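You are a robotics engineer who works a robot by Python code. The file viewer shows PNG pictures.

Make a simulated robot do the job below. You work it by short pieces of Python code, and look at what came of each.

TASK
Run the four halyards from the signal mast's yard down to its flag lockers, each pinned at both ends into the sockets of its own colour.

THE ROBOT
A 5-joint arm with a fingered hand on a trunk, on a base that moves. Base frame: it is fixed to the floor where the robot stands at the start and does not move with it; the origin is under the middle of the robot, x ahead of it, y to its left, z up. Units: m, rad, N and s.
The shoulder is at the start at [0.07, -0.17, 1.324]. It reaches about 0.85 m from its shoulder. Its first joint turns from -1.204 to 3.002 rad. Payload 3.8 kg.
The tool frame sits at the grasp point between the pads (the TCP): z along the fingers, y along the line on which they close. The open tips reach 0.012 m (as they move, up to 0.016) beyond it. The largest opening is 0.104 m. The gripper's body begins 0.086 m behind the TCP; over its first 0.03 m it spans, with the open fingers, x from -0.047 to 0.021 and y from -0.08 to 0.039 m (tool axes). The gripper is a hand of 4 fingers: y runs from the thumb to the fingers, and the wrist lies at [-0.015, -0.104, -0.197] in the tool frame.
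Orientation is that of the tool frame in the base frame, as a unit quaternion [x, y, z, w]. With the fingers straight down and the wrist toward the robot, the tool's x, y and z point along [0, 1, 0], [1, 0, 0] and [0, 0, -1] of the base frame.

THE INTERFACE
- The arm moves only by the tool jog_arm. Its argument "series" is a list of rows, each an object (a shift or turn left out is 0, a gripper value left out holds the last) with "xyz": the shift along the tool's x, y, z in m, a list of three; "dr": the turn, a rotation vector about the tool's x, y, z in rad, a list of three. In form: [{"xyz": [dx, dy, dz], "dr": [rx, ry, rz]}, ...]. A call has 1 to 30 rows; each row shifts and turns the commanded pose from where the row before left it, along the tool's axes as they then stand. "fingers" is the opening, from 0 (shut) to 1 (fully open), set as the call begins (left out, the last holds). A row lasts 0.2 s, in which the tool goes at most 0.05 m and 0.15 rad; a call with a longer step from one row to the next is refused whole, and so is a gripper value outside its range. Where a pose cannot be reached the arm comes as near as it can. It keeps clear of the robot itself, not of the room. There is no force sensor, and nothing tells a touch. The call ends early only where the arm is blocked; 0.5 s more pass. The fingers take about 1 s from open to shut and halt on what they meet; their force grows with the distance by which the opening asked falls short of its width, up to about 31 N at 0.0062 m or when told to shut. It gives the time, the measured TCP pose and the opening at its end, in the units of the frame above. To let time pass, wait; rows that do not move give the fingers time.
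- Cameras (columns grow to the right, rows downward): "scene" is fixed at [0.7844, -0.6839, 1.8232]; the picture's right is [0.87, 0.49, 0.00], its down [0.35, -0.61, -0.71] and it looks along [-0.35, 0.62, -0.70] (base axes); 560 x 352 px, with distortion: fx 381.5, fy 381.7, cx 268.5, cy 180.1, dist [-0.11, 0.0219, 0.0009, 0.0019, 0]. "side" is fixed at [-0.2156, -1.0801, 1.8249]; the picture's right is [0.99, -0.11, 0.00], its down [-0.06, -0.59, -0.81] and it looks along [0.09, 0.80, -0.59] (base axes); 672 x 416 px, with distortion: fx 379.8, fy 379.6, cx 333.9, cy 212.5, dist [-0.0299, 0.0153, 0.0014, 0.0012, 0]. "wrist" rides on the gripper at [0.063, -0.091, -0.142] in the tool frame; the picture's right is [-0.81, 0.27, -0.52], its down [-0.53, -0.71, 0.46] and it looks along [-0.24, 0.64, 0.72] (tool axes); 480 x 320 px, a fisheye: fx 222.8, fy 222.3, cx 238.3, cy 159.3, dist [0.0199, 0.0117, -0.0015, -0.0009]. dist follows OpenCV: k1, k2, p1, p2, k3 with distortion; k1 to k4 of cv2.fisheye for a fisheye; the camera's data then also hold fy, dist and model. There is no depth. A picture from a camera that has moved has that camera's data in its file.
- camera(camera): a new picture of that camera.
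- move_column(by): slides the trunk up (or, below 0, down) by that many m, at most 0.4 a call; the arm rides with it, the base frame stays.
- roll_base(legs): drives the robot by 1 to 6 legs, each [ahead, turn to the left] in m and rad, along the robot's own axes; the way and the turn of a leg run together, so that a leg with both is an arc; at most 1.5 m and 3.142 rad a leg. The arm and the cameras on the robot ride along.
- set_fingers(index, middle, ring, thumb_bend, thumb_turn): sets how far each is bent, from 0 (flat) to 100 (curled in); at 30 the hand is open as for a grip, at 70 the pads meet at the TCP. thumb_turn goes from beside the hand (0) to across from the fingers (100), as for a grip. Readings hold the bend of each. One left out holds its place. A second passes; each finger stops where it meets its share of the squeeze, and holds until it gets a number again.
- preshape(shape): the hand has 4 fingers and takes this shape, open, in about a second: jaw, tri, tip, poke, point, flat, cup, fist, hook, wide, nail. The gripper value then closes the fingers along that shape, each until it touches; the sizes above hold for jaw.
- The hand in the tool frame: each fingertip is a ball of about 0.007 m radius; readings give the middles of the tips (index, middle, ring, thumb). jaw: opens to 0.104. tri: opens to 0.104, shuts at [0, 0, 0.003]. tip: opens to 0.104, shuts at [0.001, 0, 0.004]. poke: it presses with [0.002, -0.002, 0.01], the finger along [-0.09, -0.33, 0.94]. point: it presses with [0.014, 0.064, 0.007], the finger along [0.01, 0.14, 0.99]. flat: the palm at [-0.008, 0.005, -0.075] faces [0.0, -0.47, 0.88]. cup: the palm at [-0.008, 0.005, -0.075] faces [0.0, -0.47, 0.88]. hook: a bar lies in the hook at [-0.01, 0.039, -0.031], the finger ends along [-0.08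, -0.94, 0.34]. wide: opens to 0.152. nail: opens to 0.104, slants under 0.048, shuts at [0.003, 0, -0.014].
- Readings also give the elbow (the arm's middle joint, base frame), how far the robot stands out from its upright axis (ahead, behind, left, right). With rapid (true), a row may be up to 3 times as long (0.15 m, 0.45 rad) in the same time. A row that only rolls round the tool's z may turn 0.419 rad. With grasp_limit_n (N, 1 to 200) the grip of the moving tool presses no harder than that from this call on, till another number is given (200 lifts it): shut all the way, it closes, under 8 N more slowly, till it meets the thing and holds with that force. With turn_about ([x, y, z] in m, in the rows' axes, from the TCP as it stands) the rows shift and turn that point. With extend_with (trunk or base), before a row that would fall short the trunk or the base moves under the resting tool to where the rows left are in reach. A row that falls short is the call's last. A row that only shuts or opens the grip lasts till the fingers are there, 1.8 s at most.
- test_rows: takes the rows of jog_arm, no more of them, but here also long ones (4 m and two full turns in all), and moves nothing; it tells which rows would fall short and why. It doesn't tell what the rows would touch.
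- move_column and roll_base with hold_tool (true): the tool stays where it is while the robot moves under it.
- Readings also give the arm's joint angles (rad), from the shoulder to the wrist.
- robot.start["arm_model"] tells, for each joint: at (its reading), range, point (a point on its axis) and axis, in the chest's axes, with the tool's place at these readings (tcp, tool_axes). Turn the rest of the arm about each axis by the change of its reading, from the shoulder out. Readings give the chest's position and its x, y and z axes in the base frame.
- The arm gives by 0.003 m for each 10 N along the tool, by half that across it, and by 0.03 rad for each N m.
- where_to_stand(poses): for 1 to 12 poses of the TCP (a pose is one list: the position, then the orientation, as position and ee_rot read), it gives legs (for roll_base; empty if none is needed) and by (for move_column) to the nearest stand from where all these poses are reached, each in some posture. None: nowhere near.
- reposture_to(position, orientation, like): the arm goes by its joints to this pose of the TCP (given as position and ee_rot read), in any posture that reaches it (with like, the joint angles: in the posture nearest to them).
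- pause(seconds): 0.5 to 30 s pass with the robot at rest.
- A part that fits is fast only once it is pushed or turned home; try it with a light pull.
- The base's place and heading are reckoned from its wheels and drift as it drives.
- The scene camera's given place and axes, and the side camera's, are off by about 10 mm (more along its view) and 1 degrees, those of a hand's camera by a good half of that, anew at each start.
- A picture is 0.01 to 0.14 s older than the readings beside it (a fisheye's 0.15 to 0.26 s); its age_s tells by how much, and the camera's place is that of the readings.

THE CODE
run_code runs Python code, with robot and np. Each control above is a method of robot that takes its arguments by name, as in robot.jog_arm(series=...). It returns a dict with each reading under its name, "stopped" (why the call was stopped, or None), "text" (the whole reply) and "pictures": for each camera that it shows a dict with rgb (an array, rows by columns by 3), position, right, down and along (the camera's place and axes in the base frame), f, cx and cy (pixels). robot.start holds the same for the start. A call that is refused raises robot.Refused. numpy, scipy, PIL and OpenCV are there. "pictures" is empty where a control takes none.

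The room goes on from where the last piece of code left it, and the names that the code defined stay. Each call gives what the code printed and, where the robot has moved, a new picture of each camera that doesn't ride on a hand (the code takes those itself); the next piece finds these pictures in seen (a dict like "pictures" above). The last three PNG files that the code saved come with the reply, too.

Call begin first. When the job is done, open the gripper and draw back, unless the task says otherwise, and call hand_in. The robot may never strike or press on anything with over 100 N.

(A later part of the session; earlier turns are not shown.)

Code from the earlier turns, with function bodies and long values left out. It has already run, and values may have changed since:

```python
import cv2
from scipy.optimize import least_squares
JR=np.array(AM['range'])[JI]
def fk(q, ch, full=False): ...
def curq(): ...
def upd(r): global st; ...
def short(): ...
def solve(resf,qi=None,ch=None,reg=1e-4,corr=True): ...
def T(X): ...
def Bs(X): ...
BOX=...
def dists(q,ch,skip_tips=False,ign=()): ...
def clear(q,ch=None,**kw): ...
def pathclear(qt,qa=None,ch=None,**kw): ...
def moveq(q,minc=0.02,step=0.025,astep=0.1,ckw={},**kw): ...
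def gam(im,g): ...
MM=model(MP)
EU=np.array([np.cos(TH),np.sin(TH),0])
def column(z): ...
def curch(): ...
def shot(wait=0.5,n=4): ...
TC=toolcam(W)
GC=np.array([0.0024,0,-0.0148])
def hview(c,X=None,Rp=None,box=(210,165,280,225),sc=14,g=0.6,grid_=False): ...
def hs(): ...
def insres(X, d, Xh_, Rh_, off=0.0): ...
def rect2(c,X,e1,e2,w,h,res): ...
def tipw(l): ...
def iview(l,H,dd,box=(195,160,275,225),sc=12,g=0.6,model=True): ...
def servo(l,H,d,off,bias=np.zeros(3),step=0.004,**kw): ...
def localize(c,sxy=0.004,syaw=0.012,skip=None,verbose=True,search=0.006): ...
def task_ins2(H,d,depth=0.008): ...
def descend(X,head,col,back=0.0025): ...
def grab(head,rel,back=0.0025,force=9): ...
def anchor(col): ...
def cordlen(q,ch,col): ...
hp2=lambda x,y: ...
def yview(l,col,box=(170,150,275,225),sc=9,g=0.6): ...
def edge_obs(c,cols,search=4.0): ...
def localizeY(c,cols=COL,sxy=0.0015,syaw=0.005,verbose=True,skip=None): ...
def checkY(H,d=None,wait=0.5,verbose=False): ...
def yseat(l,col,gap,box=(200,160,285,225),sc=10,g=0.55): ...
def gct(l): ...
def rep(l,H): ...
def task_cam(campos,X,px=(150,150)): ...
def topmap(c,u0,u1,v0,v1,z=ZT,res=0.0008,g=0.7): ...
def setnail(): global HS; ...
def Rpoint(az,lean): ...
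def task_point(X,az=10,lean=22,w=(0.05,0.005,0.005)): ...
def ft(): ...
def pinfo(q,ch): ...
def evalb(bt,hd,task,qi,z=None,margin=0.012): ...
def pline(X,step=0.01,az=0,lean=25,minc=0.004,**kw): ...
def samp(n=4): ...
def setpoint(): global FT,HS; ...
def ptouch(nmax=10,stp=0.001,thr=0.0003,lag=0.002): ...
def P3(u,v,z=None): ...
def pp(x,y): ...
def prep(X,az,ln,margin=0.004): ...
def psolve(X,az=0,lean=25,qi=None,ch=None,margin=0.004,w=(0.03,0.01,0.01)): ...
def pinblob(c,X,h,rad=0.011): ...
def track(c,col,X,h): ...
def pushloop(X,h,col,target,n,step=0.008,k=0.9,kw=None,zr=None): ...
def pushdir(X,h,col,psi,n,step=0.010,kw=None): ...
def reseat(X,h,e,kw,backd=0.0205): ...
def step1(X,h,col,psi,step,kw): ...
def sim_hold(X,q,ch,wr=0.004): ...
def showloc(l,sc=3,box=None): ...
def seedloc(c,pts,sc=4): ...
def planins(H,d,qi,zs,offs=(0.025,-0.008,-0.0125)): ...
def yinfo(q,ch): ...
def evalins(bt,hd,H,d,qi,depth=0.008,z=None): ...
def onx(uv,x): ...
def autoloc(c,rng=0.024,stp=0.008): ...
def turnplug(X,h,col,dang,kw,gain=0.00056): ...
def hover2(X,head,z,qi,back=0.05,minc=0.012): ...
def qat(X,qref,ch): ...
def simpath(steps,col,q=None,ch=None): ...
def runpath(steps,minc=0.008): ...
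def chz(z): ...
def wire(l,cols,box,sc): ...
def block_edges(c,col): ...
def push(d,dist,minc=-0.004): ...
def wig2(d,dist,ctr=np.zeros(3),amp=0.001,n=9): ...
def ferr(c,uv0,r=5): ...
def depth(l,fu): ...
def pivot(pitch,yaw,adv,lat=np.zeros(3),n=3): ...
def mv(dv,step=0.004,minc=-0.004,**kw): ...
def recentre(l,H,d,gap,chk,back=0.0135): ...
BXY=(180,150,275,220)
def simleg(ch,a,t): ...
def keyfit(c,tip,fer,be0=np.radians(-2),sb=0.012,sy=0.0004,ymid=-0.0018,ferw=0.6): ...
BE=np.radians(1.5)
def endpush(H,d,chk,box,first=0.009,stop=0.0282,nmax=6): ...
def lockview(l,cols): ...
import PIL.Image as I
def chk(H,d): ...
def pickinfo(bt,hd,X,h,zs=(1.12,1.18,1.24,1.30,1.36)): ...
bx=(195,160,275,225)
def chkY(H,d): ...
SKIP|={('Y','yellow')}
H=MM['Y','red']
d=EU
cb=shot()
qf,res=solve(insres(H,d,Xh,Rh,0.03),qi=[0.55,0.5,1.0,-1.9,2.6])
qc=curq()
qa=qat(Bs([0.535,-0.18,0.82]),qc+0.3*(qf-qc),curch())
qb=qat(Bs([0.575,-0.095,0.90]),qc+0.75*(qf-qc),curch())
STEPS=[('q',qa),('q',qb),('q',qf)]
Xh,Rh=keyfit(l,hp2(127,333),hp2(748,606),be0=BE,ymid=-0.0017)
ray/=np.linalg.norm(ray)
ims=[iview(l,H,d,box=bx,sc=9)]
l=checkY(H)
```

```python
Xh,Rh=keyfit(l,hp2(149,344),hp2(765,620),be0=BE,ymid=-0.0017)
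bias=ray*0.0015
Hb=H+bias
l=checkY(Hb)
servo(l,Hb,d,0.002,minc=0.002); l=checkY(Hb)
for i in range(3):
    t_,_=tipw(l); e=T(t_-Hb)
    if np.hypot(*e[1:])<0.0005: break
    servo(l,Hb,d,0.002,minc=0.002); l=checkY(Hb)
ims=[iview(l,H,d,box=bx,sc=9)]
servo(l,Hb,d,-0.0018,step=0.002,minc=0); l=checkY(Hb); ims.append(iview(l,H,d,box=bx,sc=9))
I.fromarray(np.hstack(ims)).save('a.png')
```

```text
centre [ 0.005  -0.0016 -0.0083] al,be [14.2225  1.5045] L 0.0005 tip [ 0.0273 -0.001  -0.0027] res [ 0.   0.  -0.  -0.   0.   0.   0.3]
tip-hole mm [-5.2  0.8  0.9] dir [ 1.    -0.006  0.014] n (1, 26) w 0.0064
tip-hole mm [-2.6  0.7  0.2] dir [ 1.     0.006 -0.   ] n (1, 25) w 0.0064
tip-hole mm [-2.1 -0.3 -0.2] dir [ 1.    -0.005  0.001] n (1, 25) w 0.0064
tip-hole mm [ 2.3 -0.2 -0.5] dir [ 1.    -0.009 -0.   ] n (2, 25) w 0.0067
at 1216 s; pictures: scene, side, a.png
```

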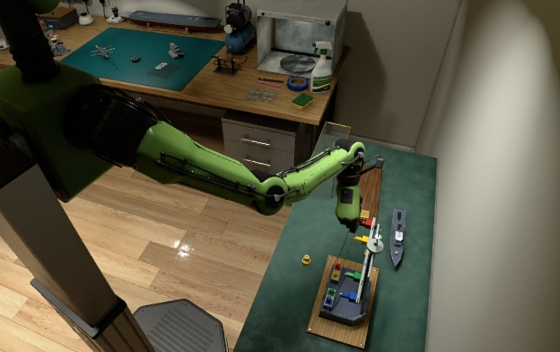

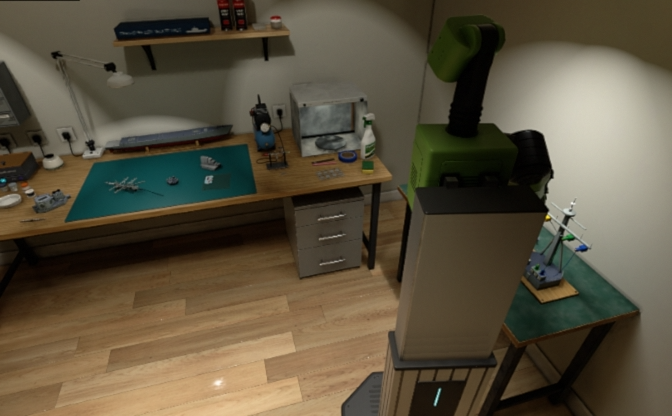

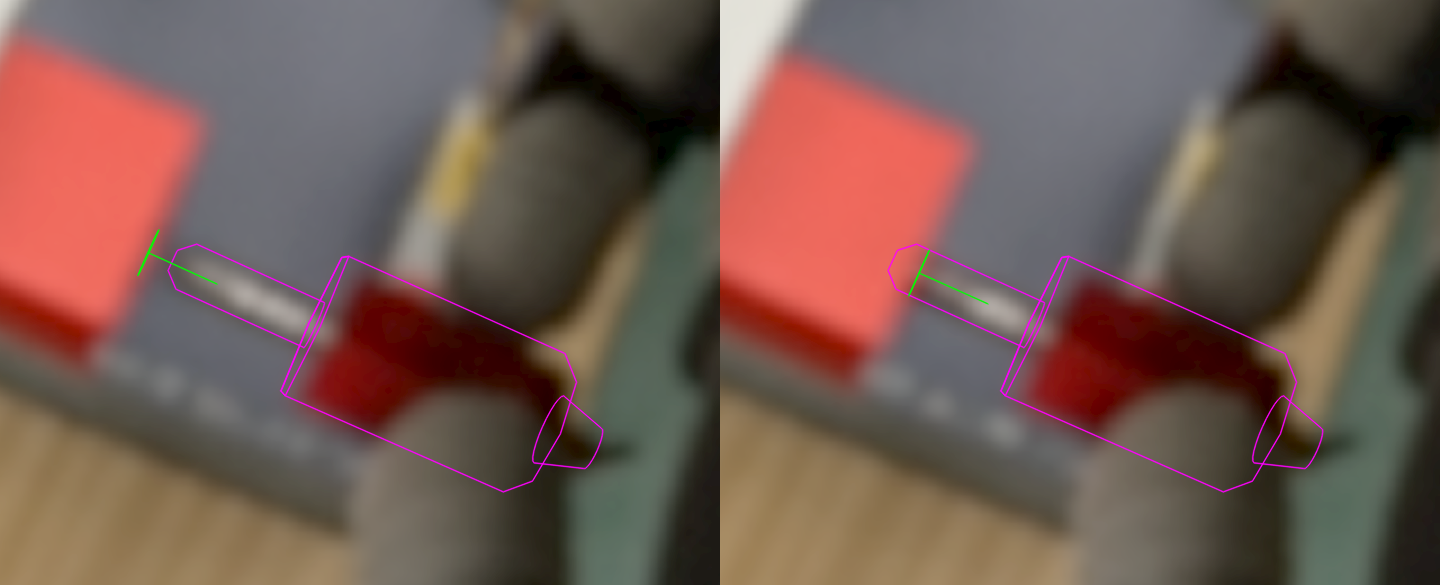

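```python
ims=[]
for dep in (0.0045,0.0068):
    servo(l,Hb,d,-dep,step=0.002,minc=-0.003); l=checkY(Hb); ims.append(iview(l,H,d,box=bx,sc=9))
I.fromarray(np.hstack(ims)).save('a.png'); yinfo(curq(),curch())
```

```text
tip-hole mm [ 3.9 -0.   0.4] dir [1.    0.001 0.001] n (2, 25) w 0.0067
tip-hole mm [7.  0.1 0.6] dir [1.    0.004 0.001] n (2, 25) w 0.0071
  q [ 0.6   0.51  0.88 -1.79  2.64] z 1.42 y [ 0.03 -0.97 -0.22] z [ 0.24  0.22 -0.94] [(3, 'p_yyellow', 0.007)]
at 1219 s; pictures: scene, side, a.png
```

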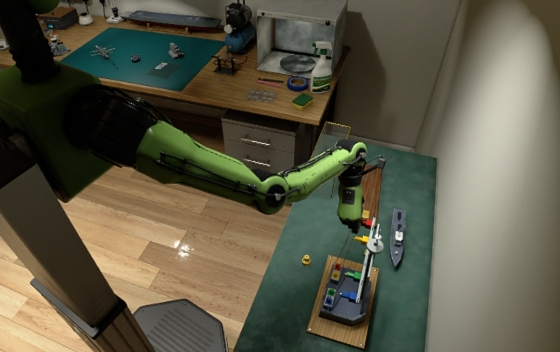

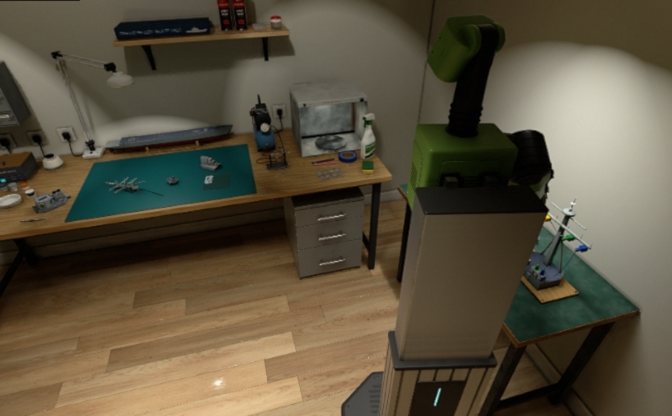

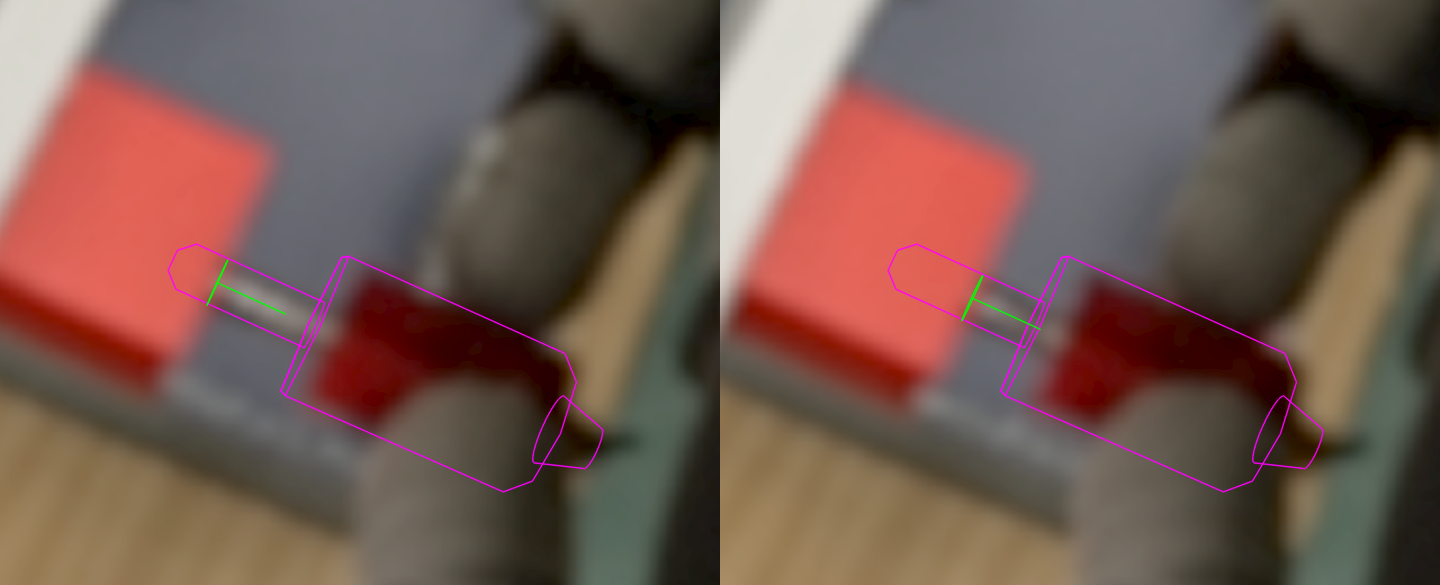

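```python
servo(l,Hb,d,-0.009,step=0.002,minc=-0.004); l=checkY(Hb); ims=[ims[-1],iview(l,H,d,box=bx,sc=9)]
I.fromarray(np.hstack(ims)).save('a.png'); rep(l,H); hs()
I.fromarray(np.hstack([yseat(l,'red',g_,box=(200,165,280,225),sc=9) for g_ in (0.005,)])).save('b.png')
```

```text
tip-hole mm [8.4 0.  0.6] dir [1.    0.006 0.   ] n (2, 25) w 0.0071
GC-hole mm [-18.6  -2.6   4.5] tool [-16.9   1.   -9.3]
w 0.0071 [0.0032, 0.0095, -0.0143] [0.0033, -0.0135, -0.0152]
at 1220 s; pictures: scene, side, a.png, b.png
```

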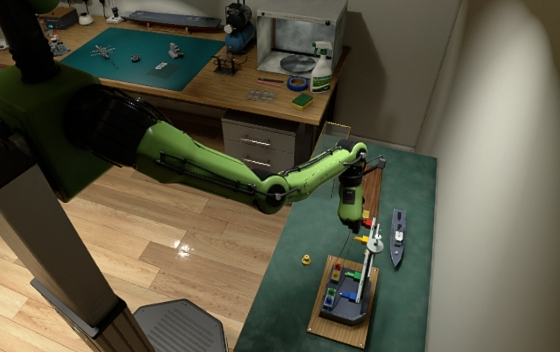

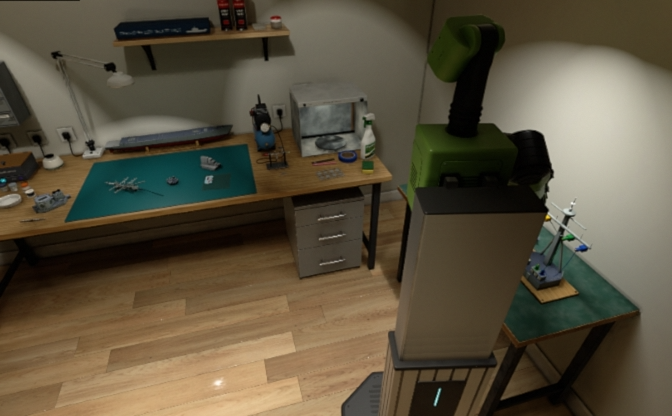

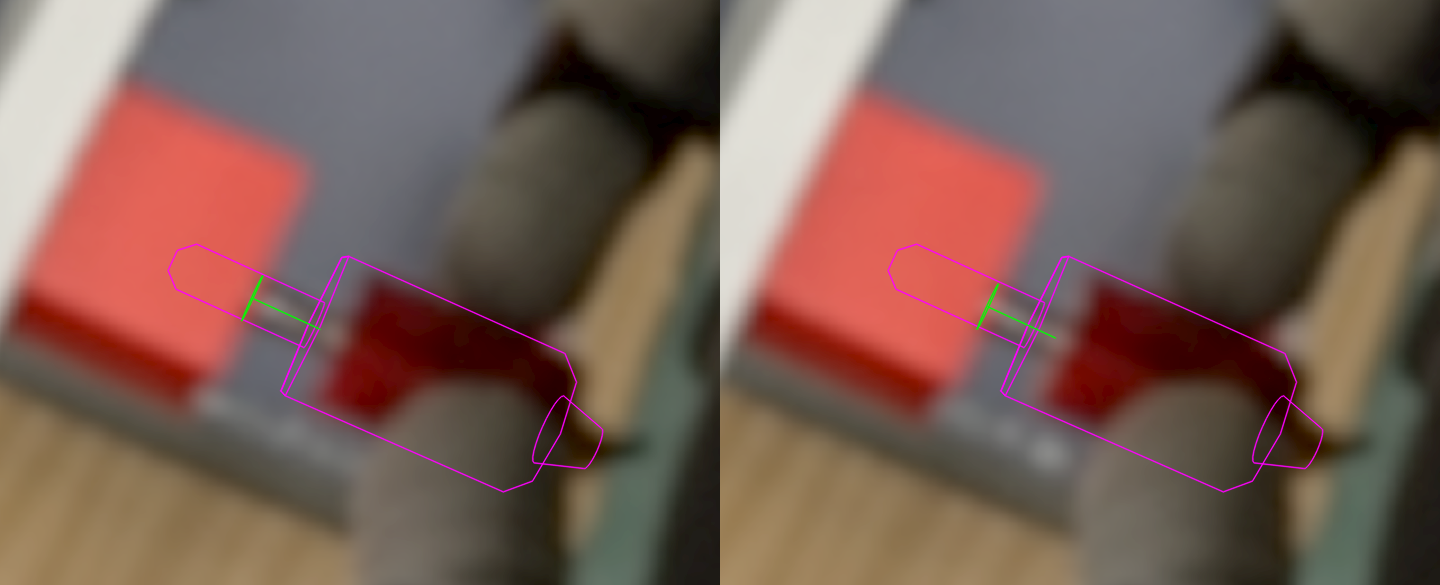

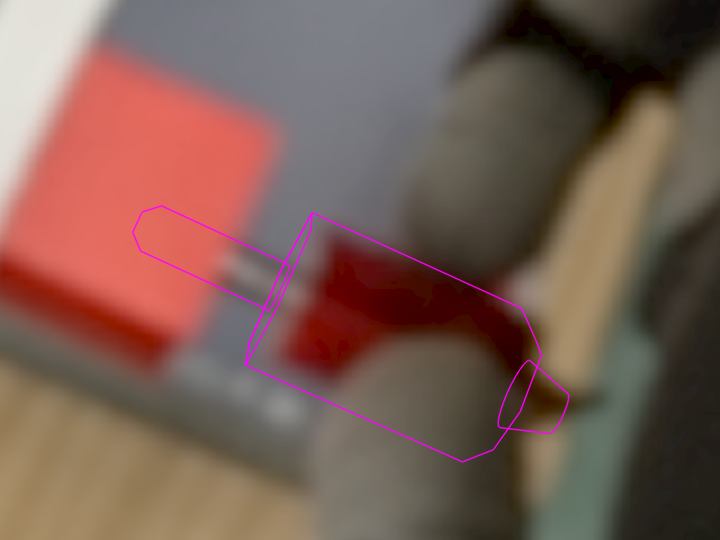

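```python
servo(l,Hb,d,-0.0100,step=0.002,minc=-0.005); l=checkY(Hb); ims=[yseat(l,'red',0.005,box=BXY,sc=6)]
upd(robot.jog_arm(series=[{}],fingers=0.17)); l=checkY(Hb); ims.append(yseat(l,'red',0.005,box=BXY,sc=6))
mv(-d*0.013,step=0.003); l=checkY(Hb); rep(l,H); ims.append(yseat(l,'red',0.005,box=BXY,sc=6))
I.fromarray(np.hstack(ims)).save('a.png')
```

```text
tip-hole mm [10.2 -0.4 -0.9] dir [ 1.    -0.001 -0.001] n (2, 24) w 0.0065
tip-hole mm [11.9 -0.1 -0.8] dir [ 1.    -0.001 -0.003] n (2, 23) w 0.0179
tip-hole mm [-1.8 -0.2 -1.4] dir [ 1.    -0.005  0.001] n (1, 25) w 0.0179
GC-hole mm [-28.8  -2.5   2.4] tool [-27.2   1.4 -10. ]
at 1225 s; pictures: scene, side, a.png
```

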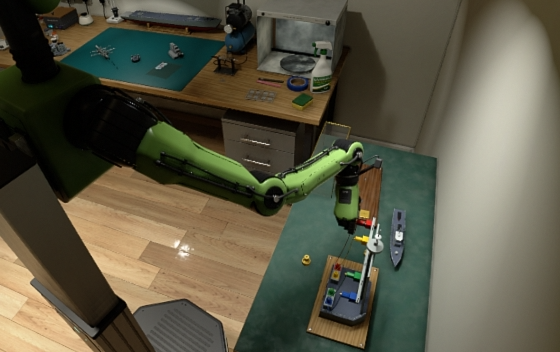

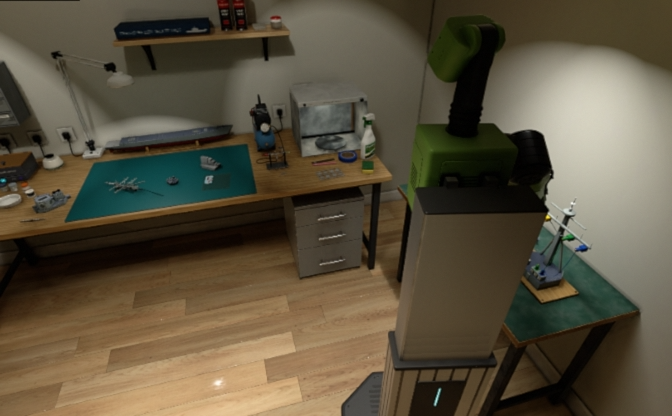

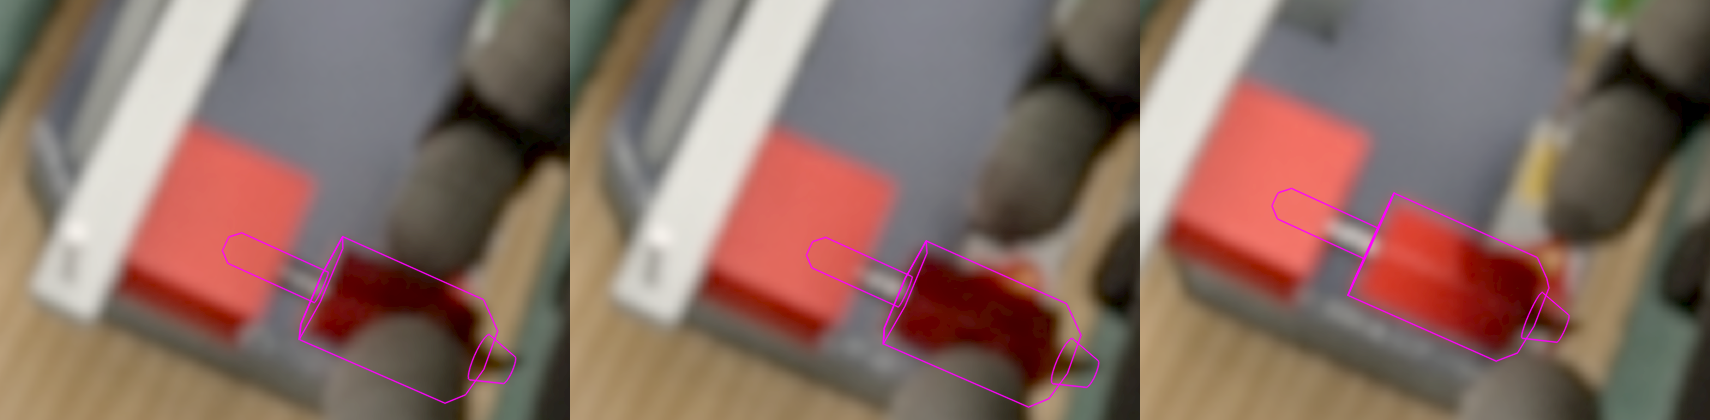

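```python
mv(-d*0.017,step=0.003); l=chkY(H,d); rep(l,H)
upd(robot.jog_arm(series=[{}],fingers=0.0,grasp_limit_n=8))
l=chkY(H,d); rep(l,H)
Hc=H+ray*0.0007
l=recentre(l,Hc,d,0.006,chkY,back=0.036); rep(l,H); ims=[yseat(l,'red',0.005,box=BXY,sc=6)]; yinfo(curq(),curch())
for s_ in (0.008,0.003):
    push(d,s_); l=chkY(H,d); rep(l,H); ims.append(yseat(l,'red',0.0,box=BXY,sc=6))
I.fromarray(np.hstack(ims)).save('a.png'); yinfo(curq(),curch())
I.fromarray(cv2.resize(gam(l['rgb'],0.7)[60:260,130:330],None,fx=5,fy=5,interpolation=cv2.INTER_CUBIC)).save('c.png')
```

```text
GC-hole mm [-46.6  -2.2   3.9] tool [-44.    0.3 -15.8]
GC-hole mm [-46.6  -2.2   3.9] tool [-44.1   0.3 -15.8]
recentre [ 3.3 -0.9  5.9]
recentre [ 0.2 -0.3 -1.1]
left [-0.4  0.  -0.1]
GC-hole mm [-41.6  -0.2  -0.6] tool [-40.5  -0.5  -9.6]
  q [ 0.55  0.48  0.96 -1.83  2.68] z 1.42 y [ 0.02 -0.97 -0.22] z [ 0.25  0.22 -0.94] [(3, 'p_yyellow', 0.009)]
GC-hole mm [-35.5  -0.6  -0.3] tool [-34.4  -0.   -8.6]
GC-hole mm [-33.4  -0.6  -0.1] tool [-32.3   0.   -8.3]
  q [ 0.58  0.49  0.91 -1.81  2.66] z 1.42 y [ 0.02 -0.97 -0.22] z [ 0.24  0.22 -0.94] [(3, 'p_yyellow', 0.005)]
at 1235 s; pictures: scene, side, a.png, c.png
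```

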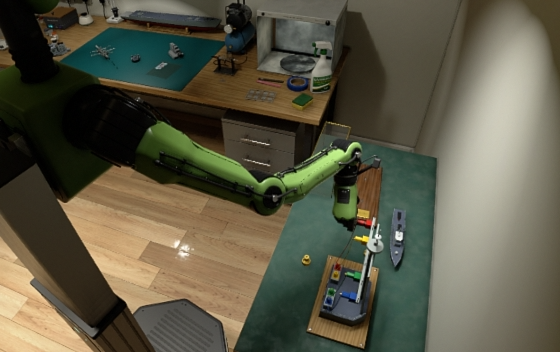

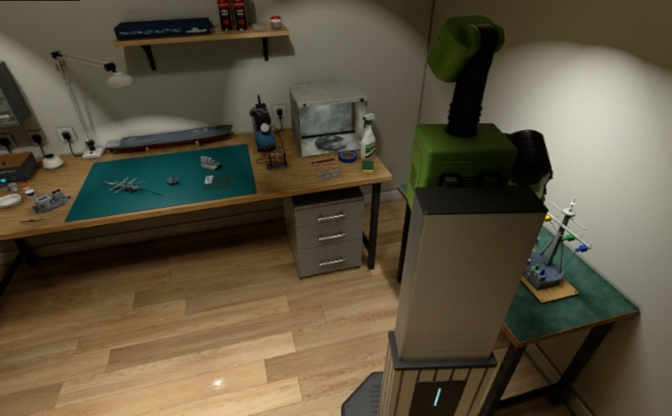

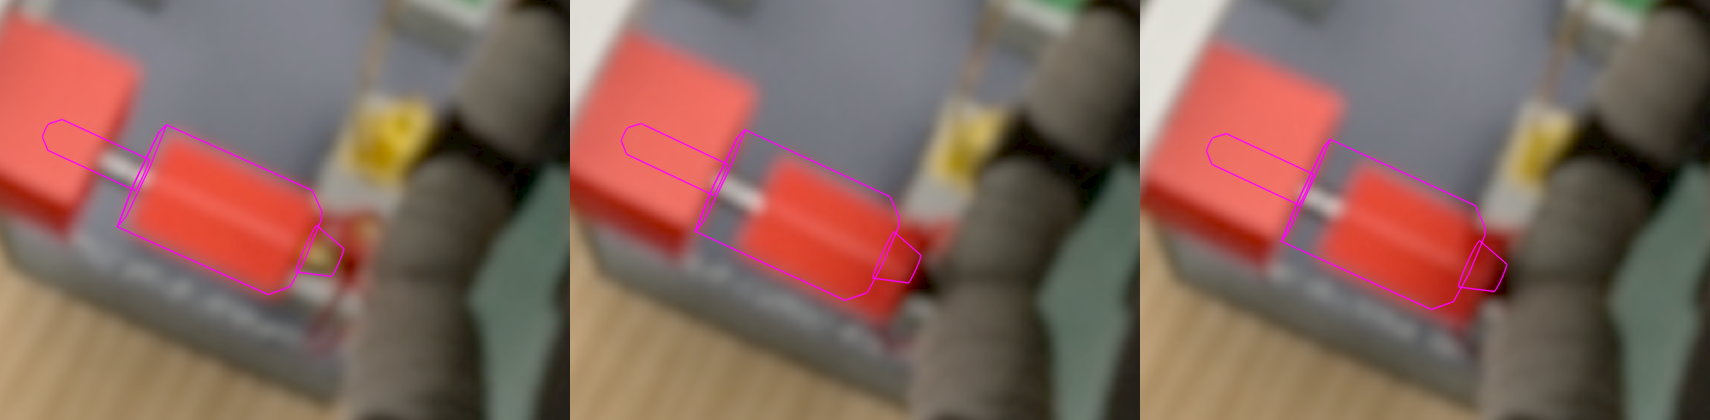

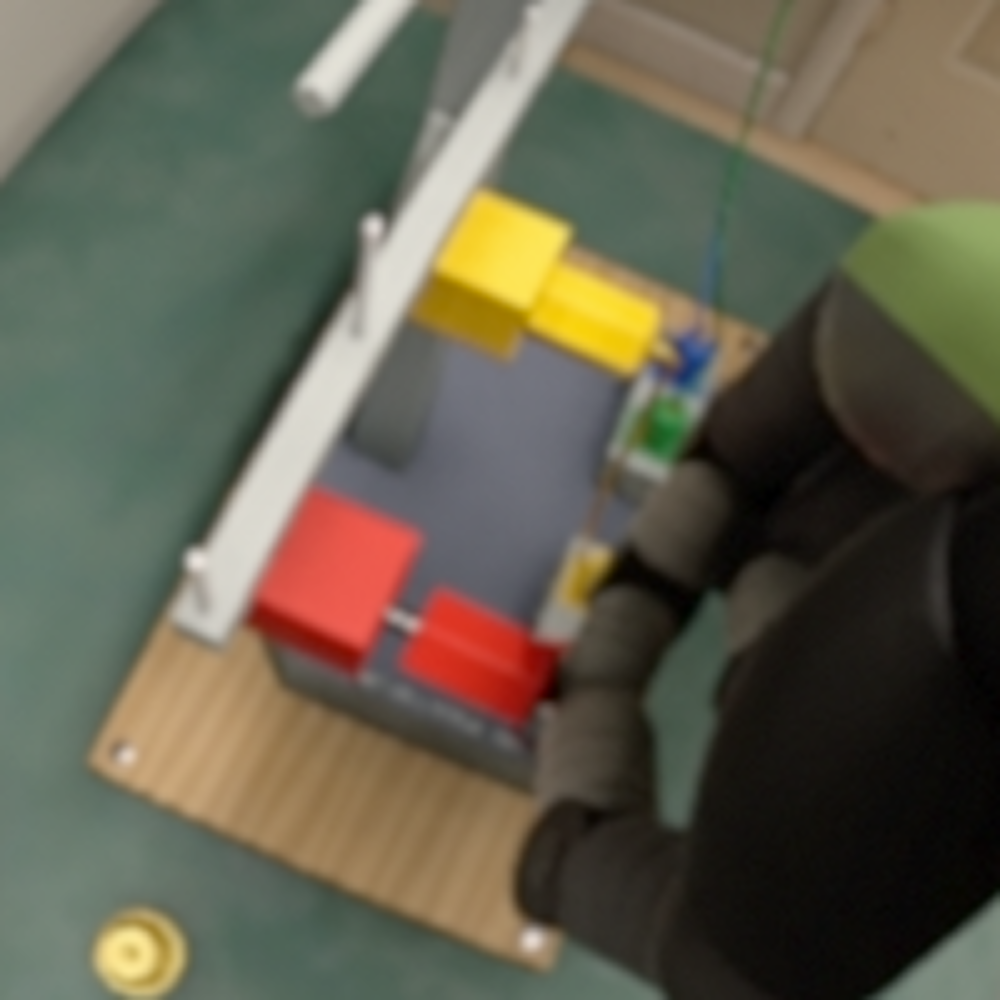

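```python
ims=[]; last=0.0334
for i in range(4):
    mv(d*0.003,step=0.002,minc=-0.002); l=chkY(H,d); rep(l,H); g=-(gct(l)-H)@d; ims.append(yseat(l,'red',0.0,box=BXY,sc=5))
    if g<0.0278 or (g<0.0295 and last-g<0.0008): break
    last=g
I.fromarray(np.hstack(ims)).save('a.png'); yinfo(curq(),curch())
```

```text
GC-hole mm [-31.5  -1.    0.2] tool [-30.5   0.3  -8.1]
GC-hole mm [-27.6  -1.4  -0.2] tool [-26.8   1.   -6.9]
  q [ 0.59  0.5   0.88 -1.79  2.66] z 1.42 y [ 0.02 -0.97 -0.22] z [ 0.24  0.22 -0.94] [(3, 'p_yyellow', 0.004)]
at 1238 s; pictures: scene, side, a.png
```

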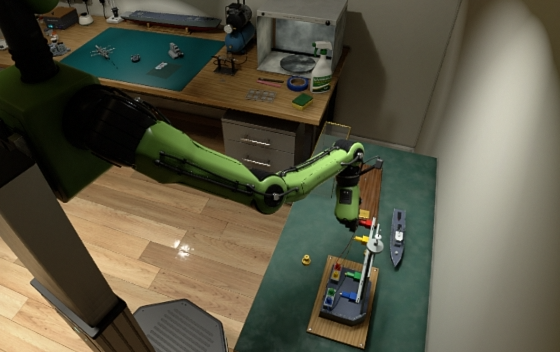

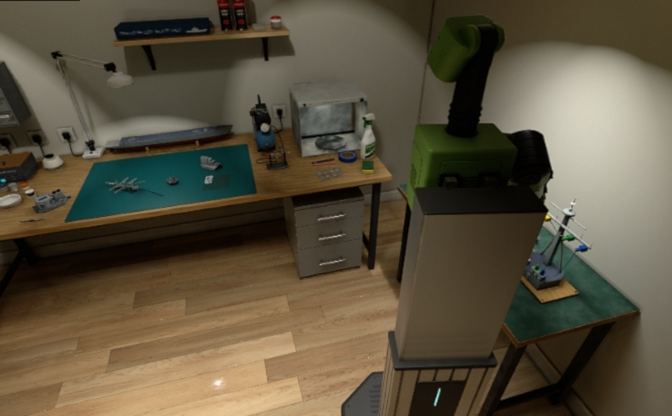

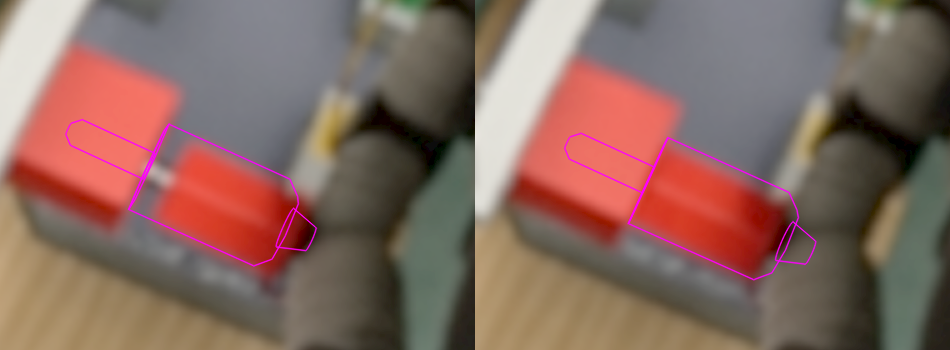

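```python
mv(d*0.002,step=0.002,minc=-0.002); l=chkY(H,d); rep(l,H)
mv(-d*0.018); l=chkY(H,d); rep(l,H)
I.fromarray(yseat(l,'red',0.0,box=(180,145,275,220),sc=10)).save('a.png')
I.fromarray(cv2.resize(gam(l['rgb'],0.8)[0:250,130:330],None,fx=5,fy=5,interpolation=cv2.INTER_CUBIC)).save('b.png')
```

```text
GC-hole mm [-26.7  -1.6   0. ] tool [-25.9   1.1  -6.9]
  line off [-0.0054 -0.0033  0.0003]
GC-hole mm [-40.8   0.8  -0.1] tool [-39.6  -1.5  -9.8]
at 1241 s; pictures: scene, side, a.png, b.png
```

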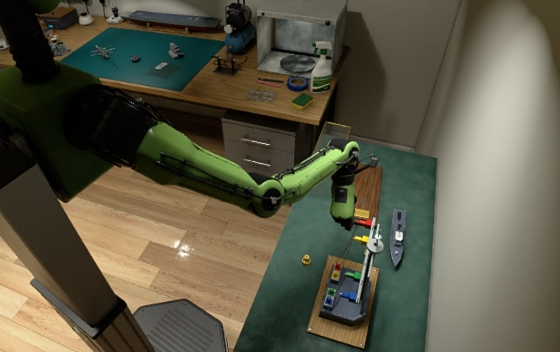

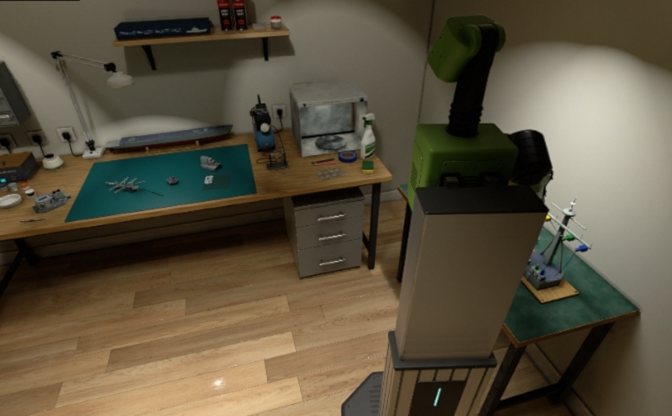

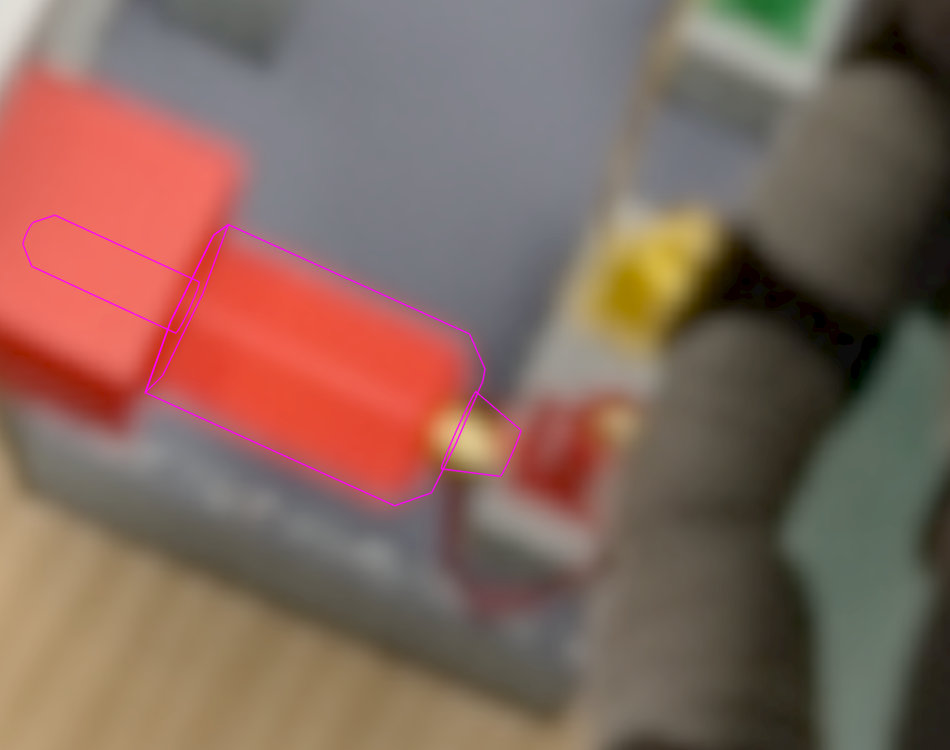

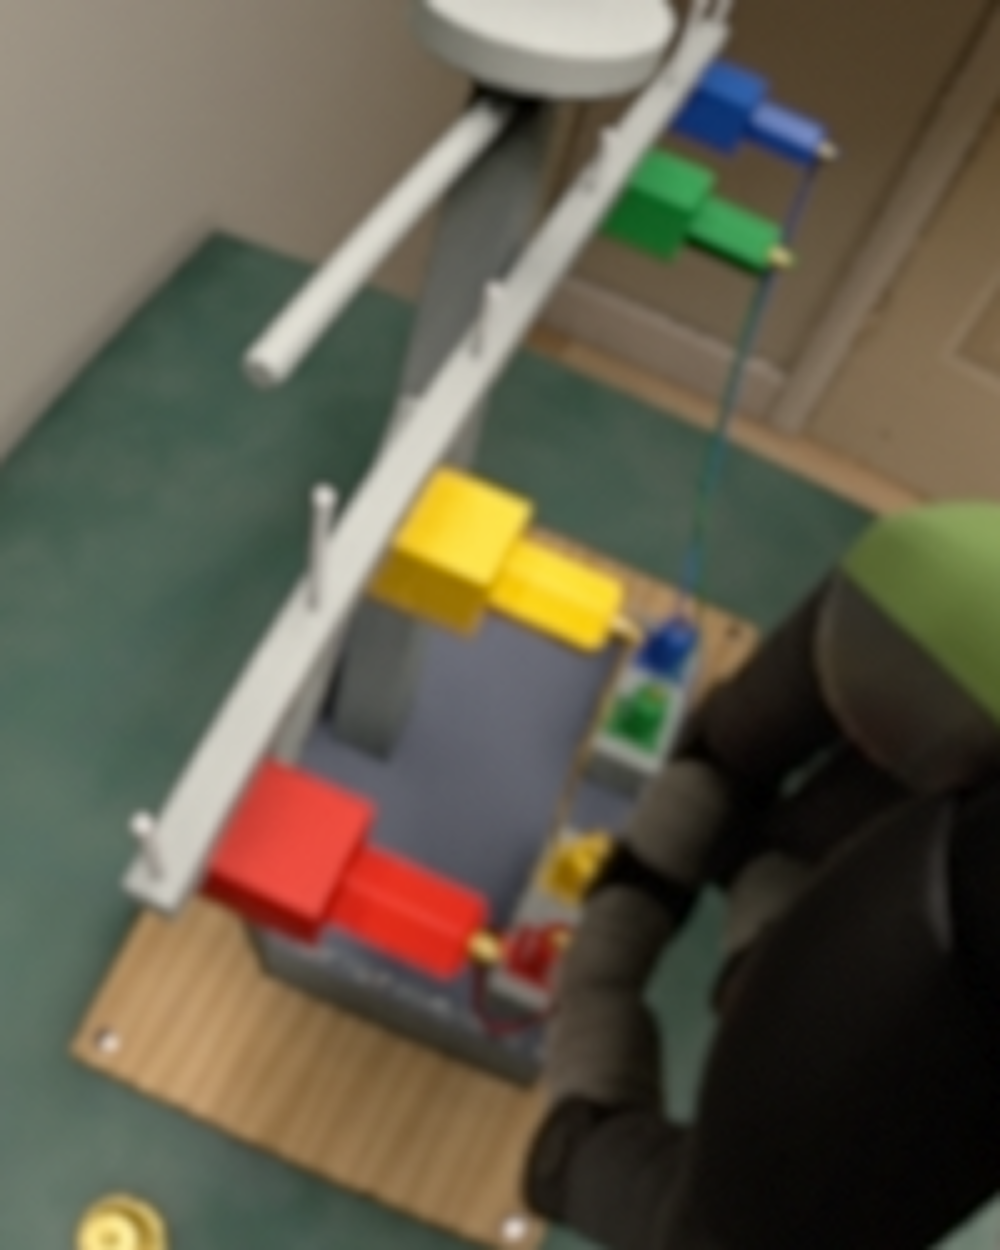

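```python
SKIP|={('Y','red')}; BUSY=set()
BOX['p_yred']=(np.array([0.655,-0.0764,0.953]),np.array([0.686,-0.0614,0.968]))
def yardview(l,cols):
    ims=[]
    for col in cols:
        Hh=MM['Y',col]; v=Hh-l['position']; v-=EU*(v@EU); v/=np.linalg.norm(v); e1=np.cross(v,-EU)
        im,uv=rect2(l,Hh-0.012*EU,e1,EU,0.026,0.044,0.00007); im=np.ascontiguousarray(gam(im,0.7))
        for z in range(0,31,5):
            y=int((0.034-z/1000)/0.00007); cv2.line(im,(0,y),(25,y),(255,0,255),1); cv2.putText(im,str(z),(28,y+4),0,0.5,(255,0,255),1)
        ims.append(im)
    return np.hstack(ims)
I.fromarray(yardview(l,['red','yellow','green','blue'])).save('a.png')
mv(-d*0.04,step=0.01,minc=0.003)
qv=qat(Bs([0.49,-0.19,0.93]),np.array([-0.2,0.5,1.9,-1.5,1.7]),curch()); print(qv,pathclear(curq(),qv))
moveq(qv,minc=0.02,step=0.03,astep=0.14)
# a low viewing pose in front of the lockers
ch=chz(1.30)
tg=Bs([0.6375,-0.19,0.83]); cam=Bs([0.45,-0.16,0.83])
def f(q):
    p,R=fk(q,ch); C=p+R@TC['position']; v=tg-C; v/=np.linalg.norm(v); a=R@TC['along']; r_=R@TC['right']
    aim=a-0.45*r_; aim/=np.linalg.norm(aim); sd,_=dists(q,ch)
    return np.r_[(C-cam)*[1,0.5,2],0.1*(aim-v),3*np.minimum(sd.min(1)-0.04,0)]
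best=None
for qi in ([-0.3,0.5,1.6,0.2,-0.5],[-0.4,0.6,1.8,-0.3,1.0],[-0.5,0.4,1.5,0.5,-1.4],[-0.3,0.3,1.2,0.6,0.3]):
    s=least_squares(f,np.array(qi),bounds=(JR[:,0]+.05,JR[:,1]-.05)); p,R=fk(s.x,ch); print(s.x.round(2),round(s.cost,5),T(p+R@TC['position']).round(3),T(R@TC['along']).round(2),T(p+R@GC).round(3),clear(s.x,ch))
    if best is None or s.cost<best[0]: best=(s.cost,s.x)
```

```text
[-0.3536  0.5425  2.0237 -1.5615  1.7002] (np.float64(0.0346), 3, 'p_yyellow')
[-0.37  0.37  1.78 -0.48 -1.77] 0.00467 [ 0.455 -0.239  0.839] [ 0.12  0.89 -0.44] [ 0.48  -0.088  0.795] (np.float64(0.0396), 3, 'table')
[-0.43  0.66  1.78 -0.81 -0.27] 0.0064 [ 0.451 -0.271  0.849] [ 0.58  0.58 -0.57] [ 0.567 -0.191  0.773] (np.float64(0.0362), 3, 'brass1')
[-0.37  0.37  1.78 -0.48 -1.77] 0.00467 [ 0.455 -0.239  0.839] [ 0.12  0.89 -0.44] [ 0.48  -0.088  0.795] (np.float64(0.0396), 3, 'table')
[-0.37  0.37  1.78 -0.48 -1.77] 0.00467 [ 0.455 -0.239  0.839] [ 0.12  0.89 -0.44] [ 0.48  -0.088  0.795] (np.float64(0.0396), 3, 'table')
at 1247 s; pictures: scene, side, a.png
```

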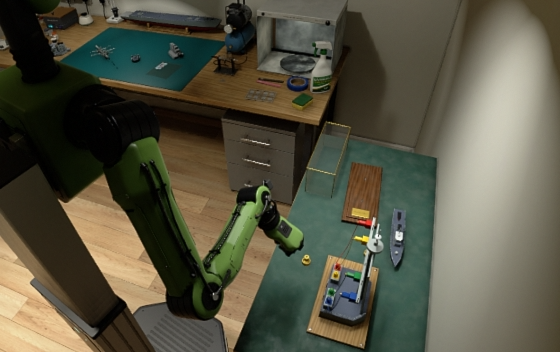

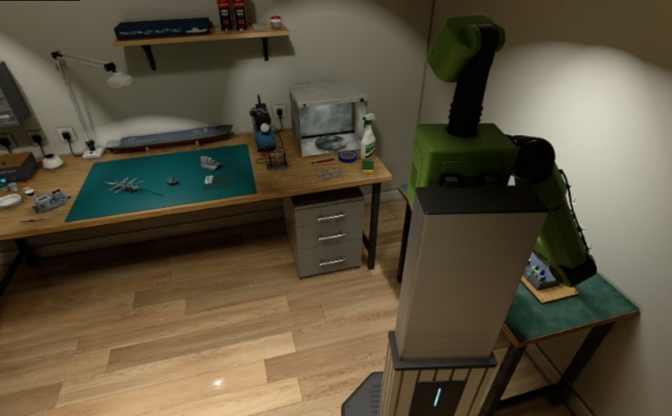

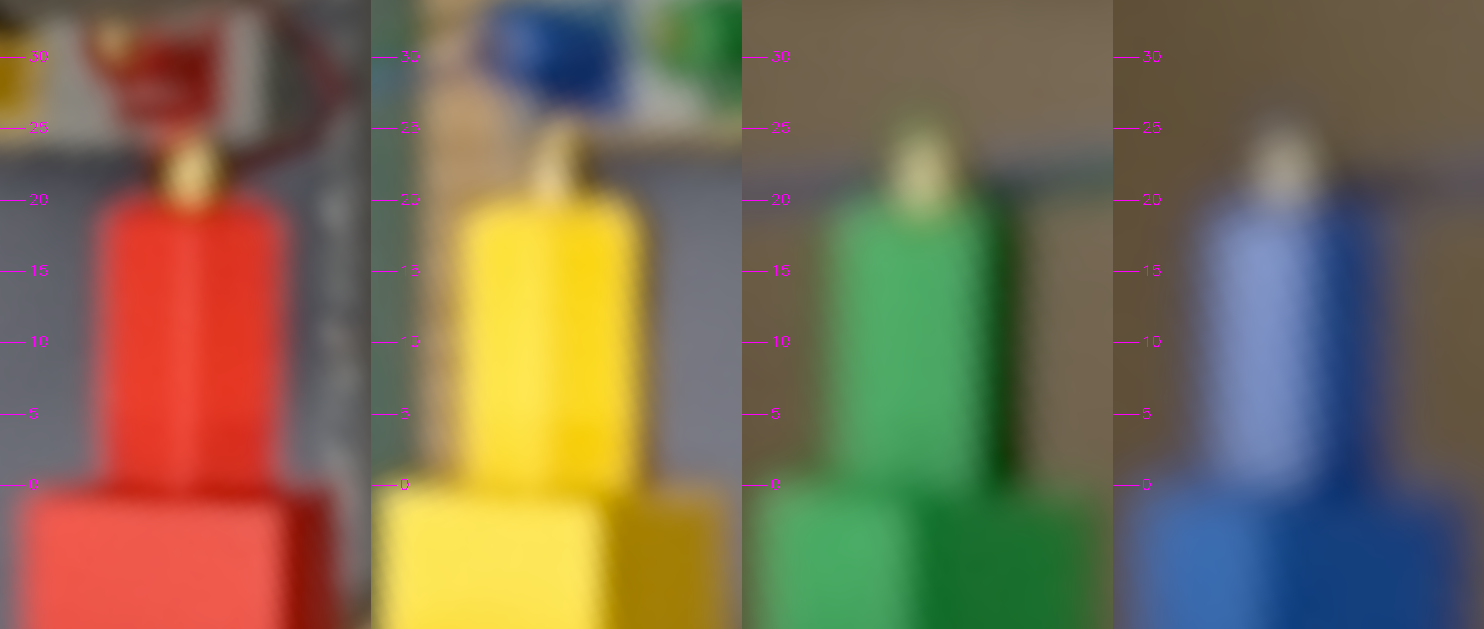

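```python
ch=chz(1.32)
cam=Bs([0.42,-0.25,0.87])
def f(q):
    p,R=fk(q,ch); C=p+R@TC['position']; v=tg-C; v/=np.linalg.norm(v); a=R@TC['along']; r_=R@TC['right']
    aim=a-0.3*r_-0.35*(R@TC['down']); aim/=np.linalg.norm(aim); sd,_=dists(q,ch)
    return np.r_[(C-cam)*[1,0.5,2],0.1*(aim-v),3*np.minimum(sd.min(1)-0.06,0)]
s=least_squares(f,np.array([-0.43,0.66,1.78,-0.81,-0.27]),bounds=(JR[:,0]+.05,JR[:,1]-.05)); qv=s.x
p,R=fk(qv,ch); print(qv.round(2),T(p+R@TC['position']).round(3),T(R@TC['along']).round(2),T(p+R@GC).round(3),clear(qv,ch),pathclear(curq(),qv))
moveq(qv,minc=0.04,step=0.04,astep=0.14); column(1.32)
c=shot(0.8); l=localize(c,0.003,0.006)
I.fromarray(cv2.resize(gam(c['rgb'],0.75),None,fx=3,fy=3,interpolation=cv2.INTER_CUBIC)).save('a.png')
I.fromarray(lockview(l,['red','yellow','green','blue'])).save('b.png')
```

```text
[-0.55  0.67  1.9  -1.56  1.24] [ 0.44  -0.242  0.886] [ 0.65 -0.4  -0.65] [ 0.531 -0.332  0.789] (np.float64(0.0578), 2, 'table') (np.float64(0.0814), 9, 'p_yblue')
loc [ 0.0007  0.0011 -0.0044 -0.0016  0.0016 -0.0004] sd [0.0011 0.001  0.0007] S1:0.3 S3:0.4 F2:0.0 F3:0.1
at 1254 s; pictures: scene, side, a.png, b.png
```

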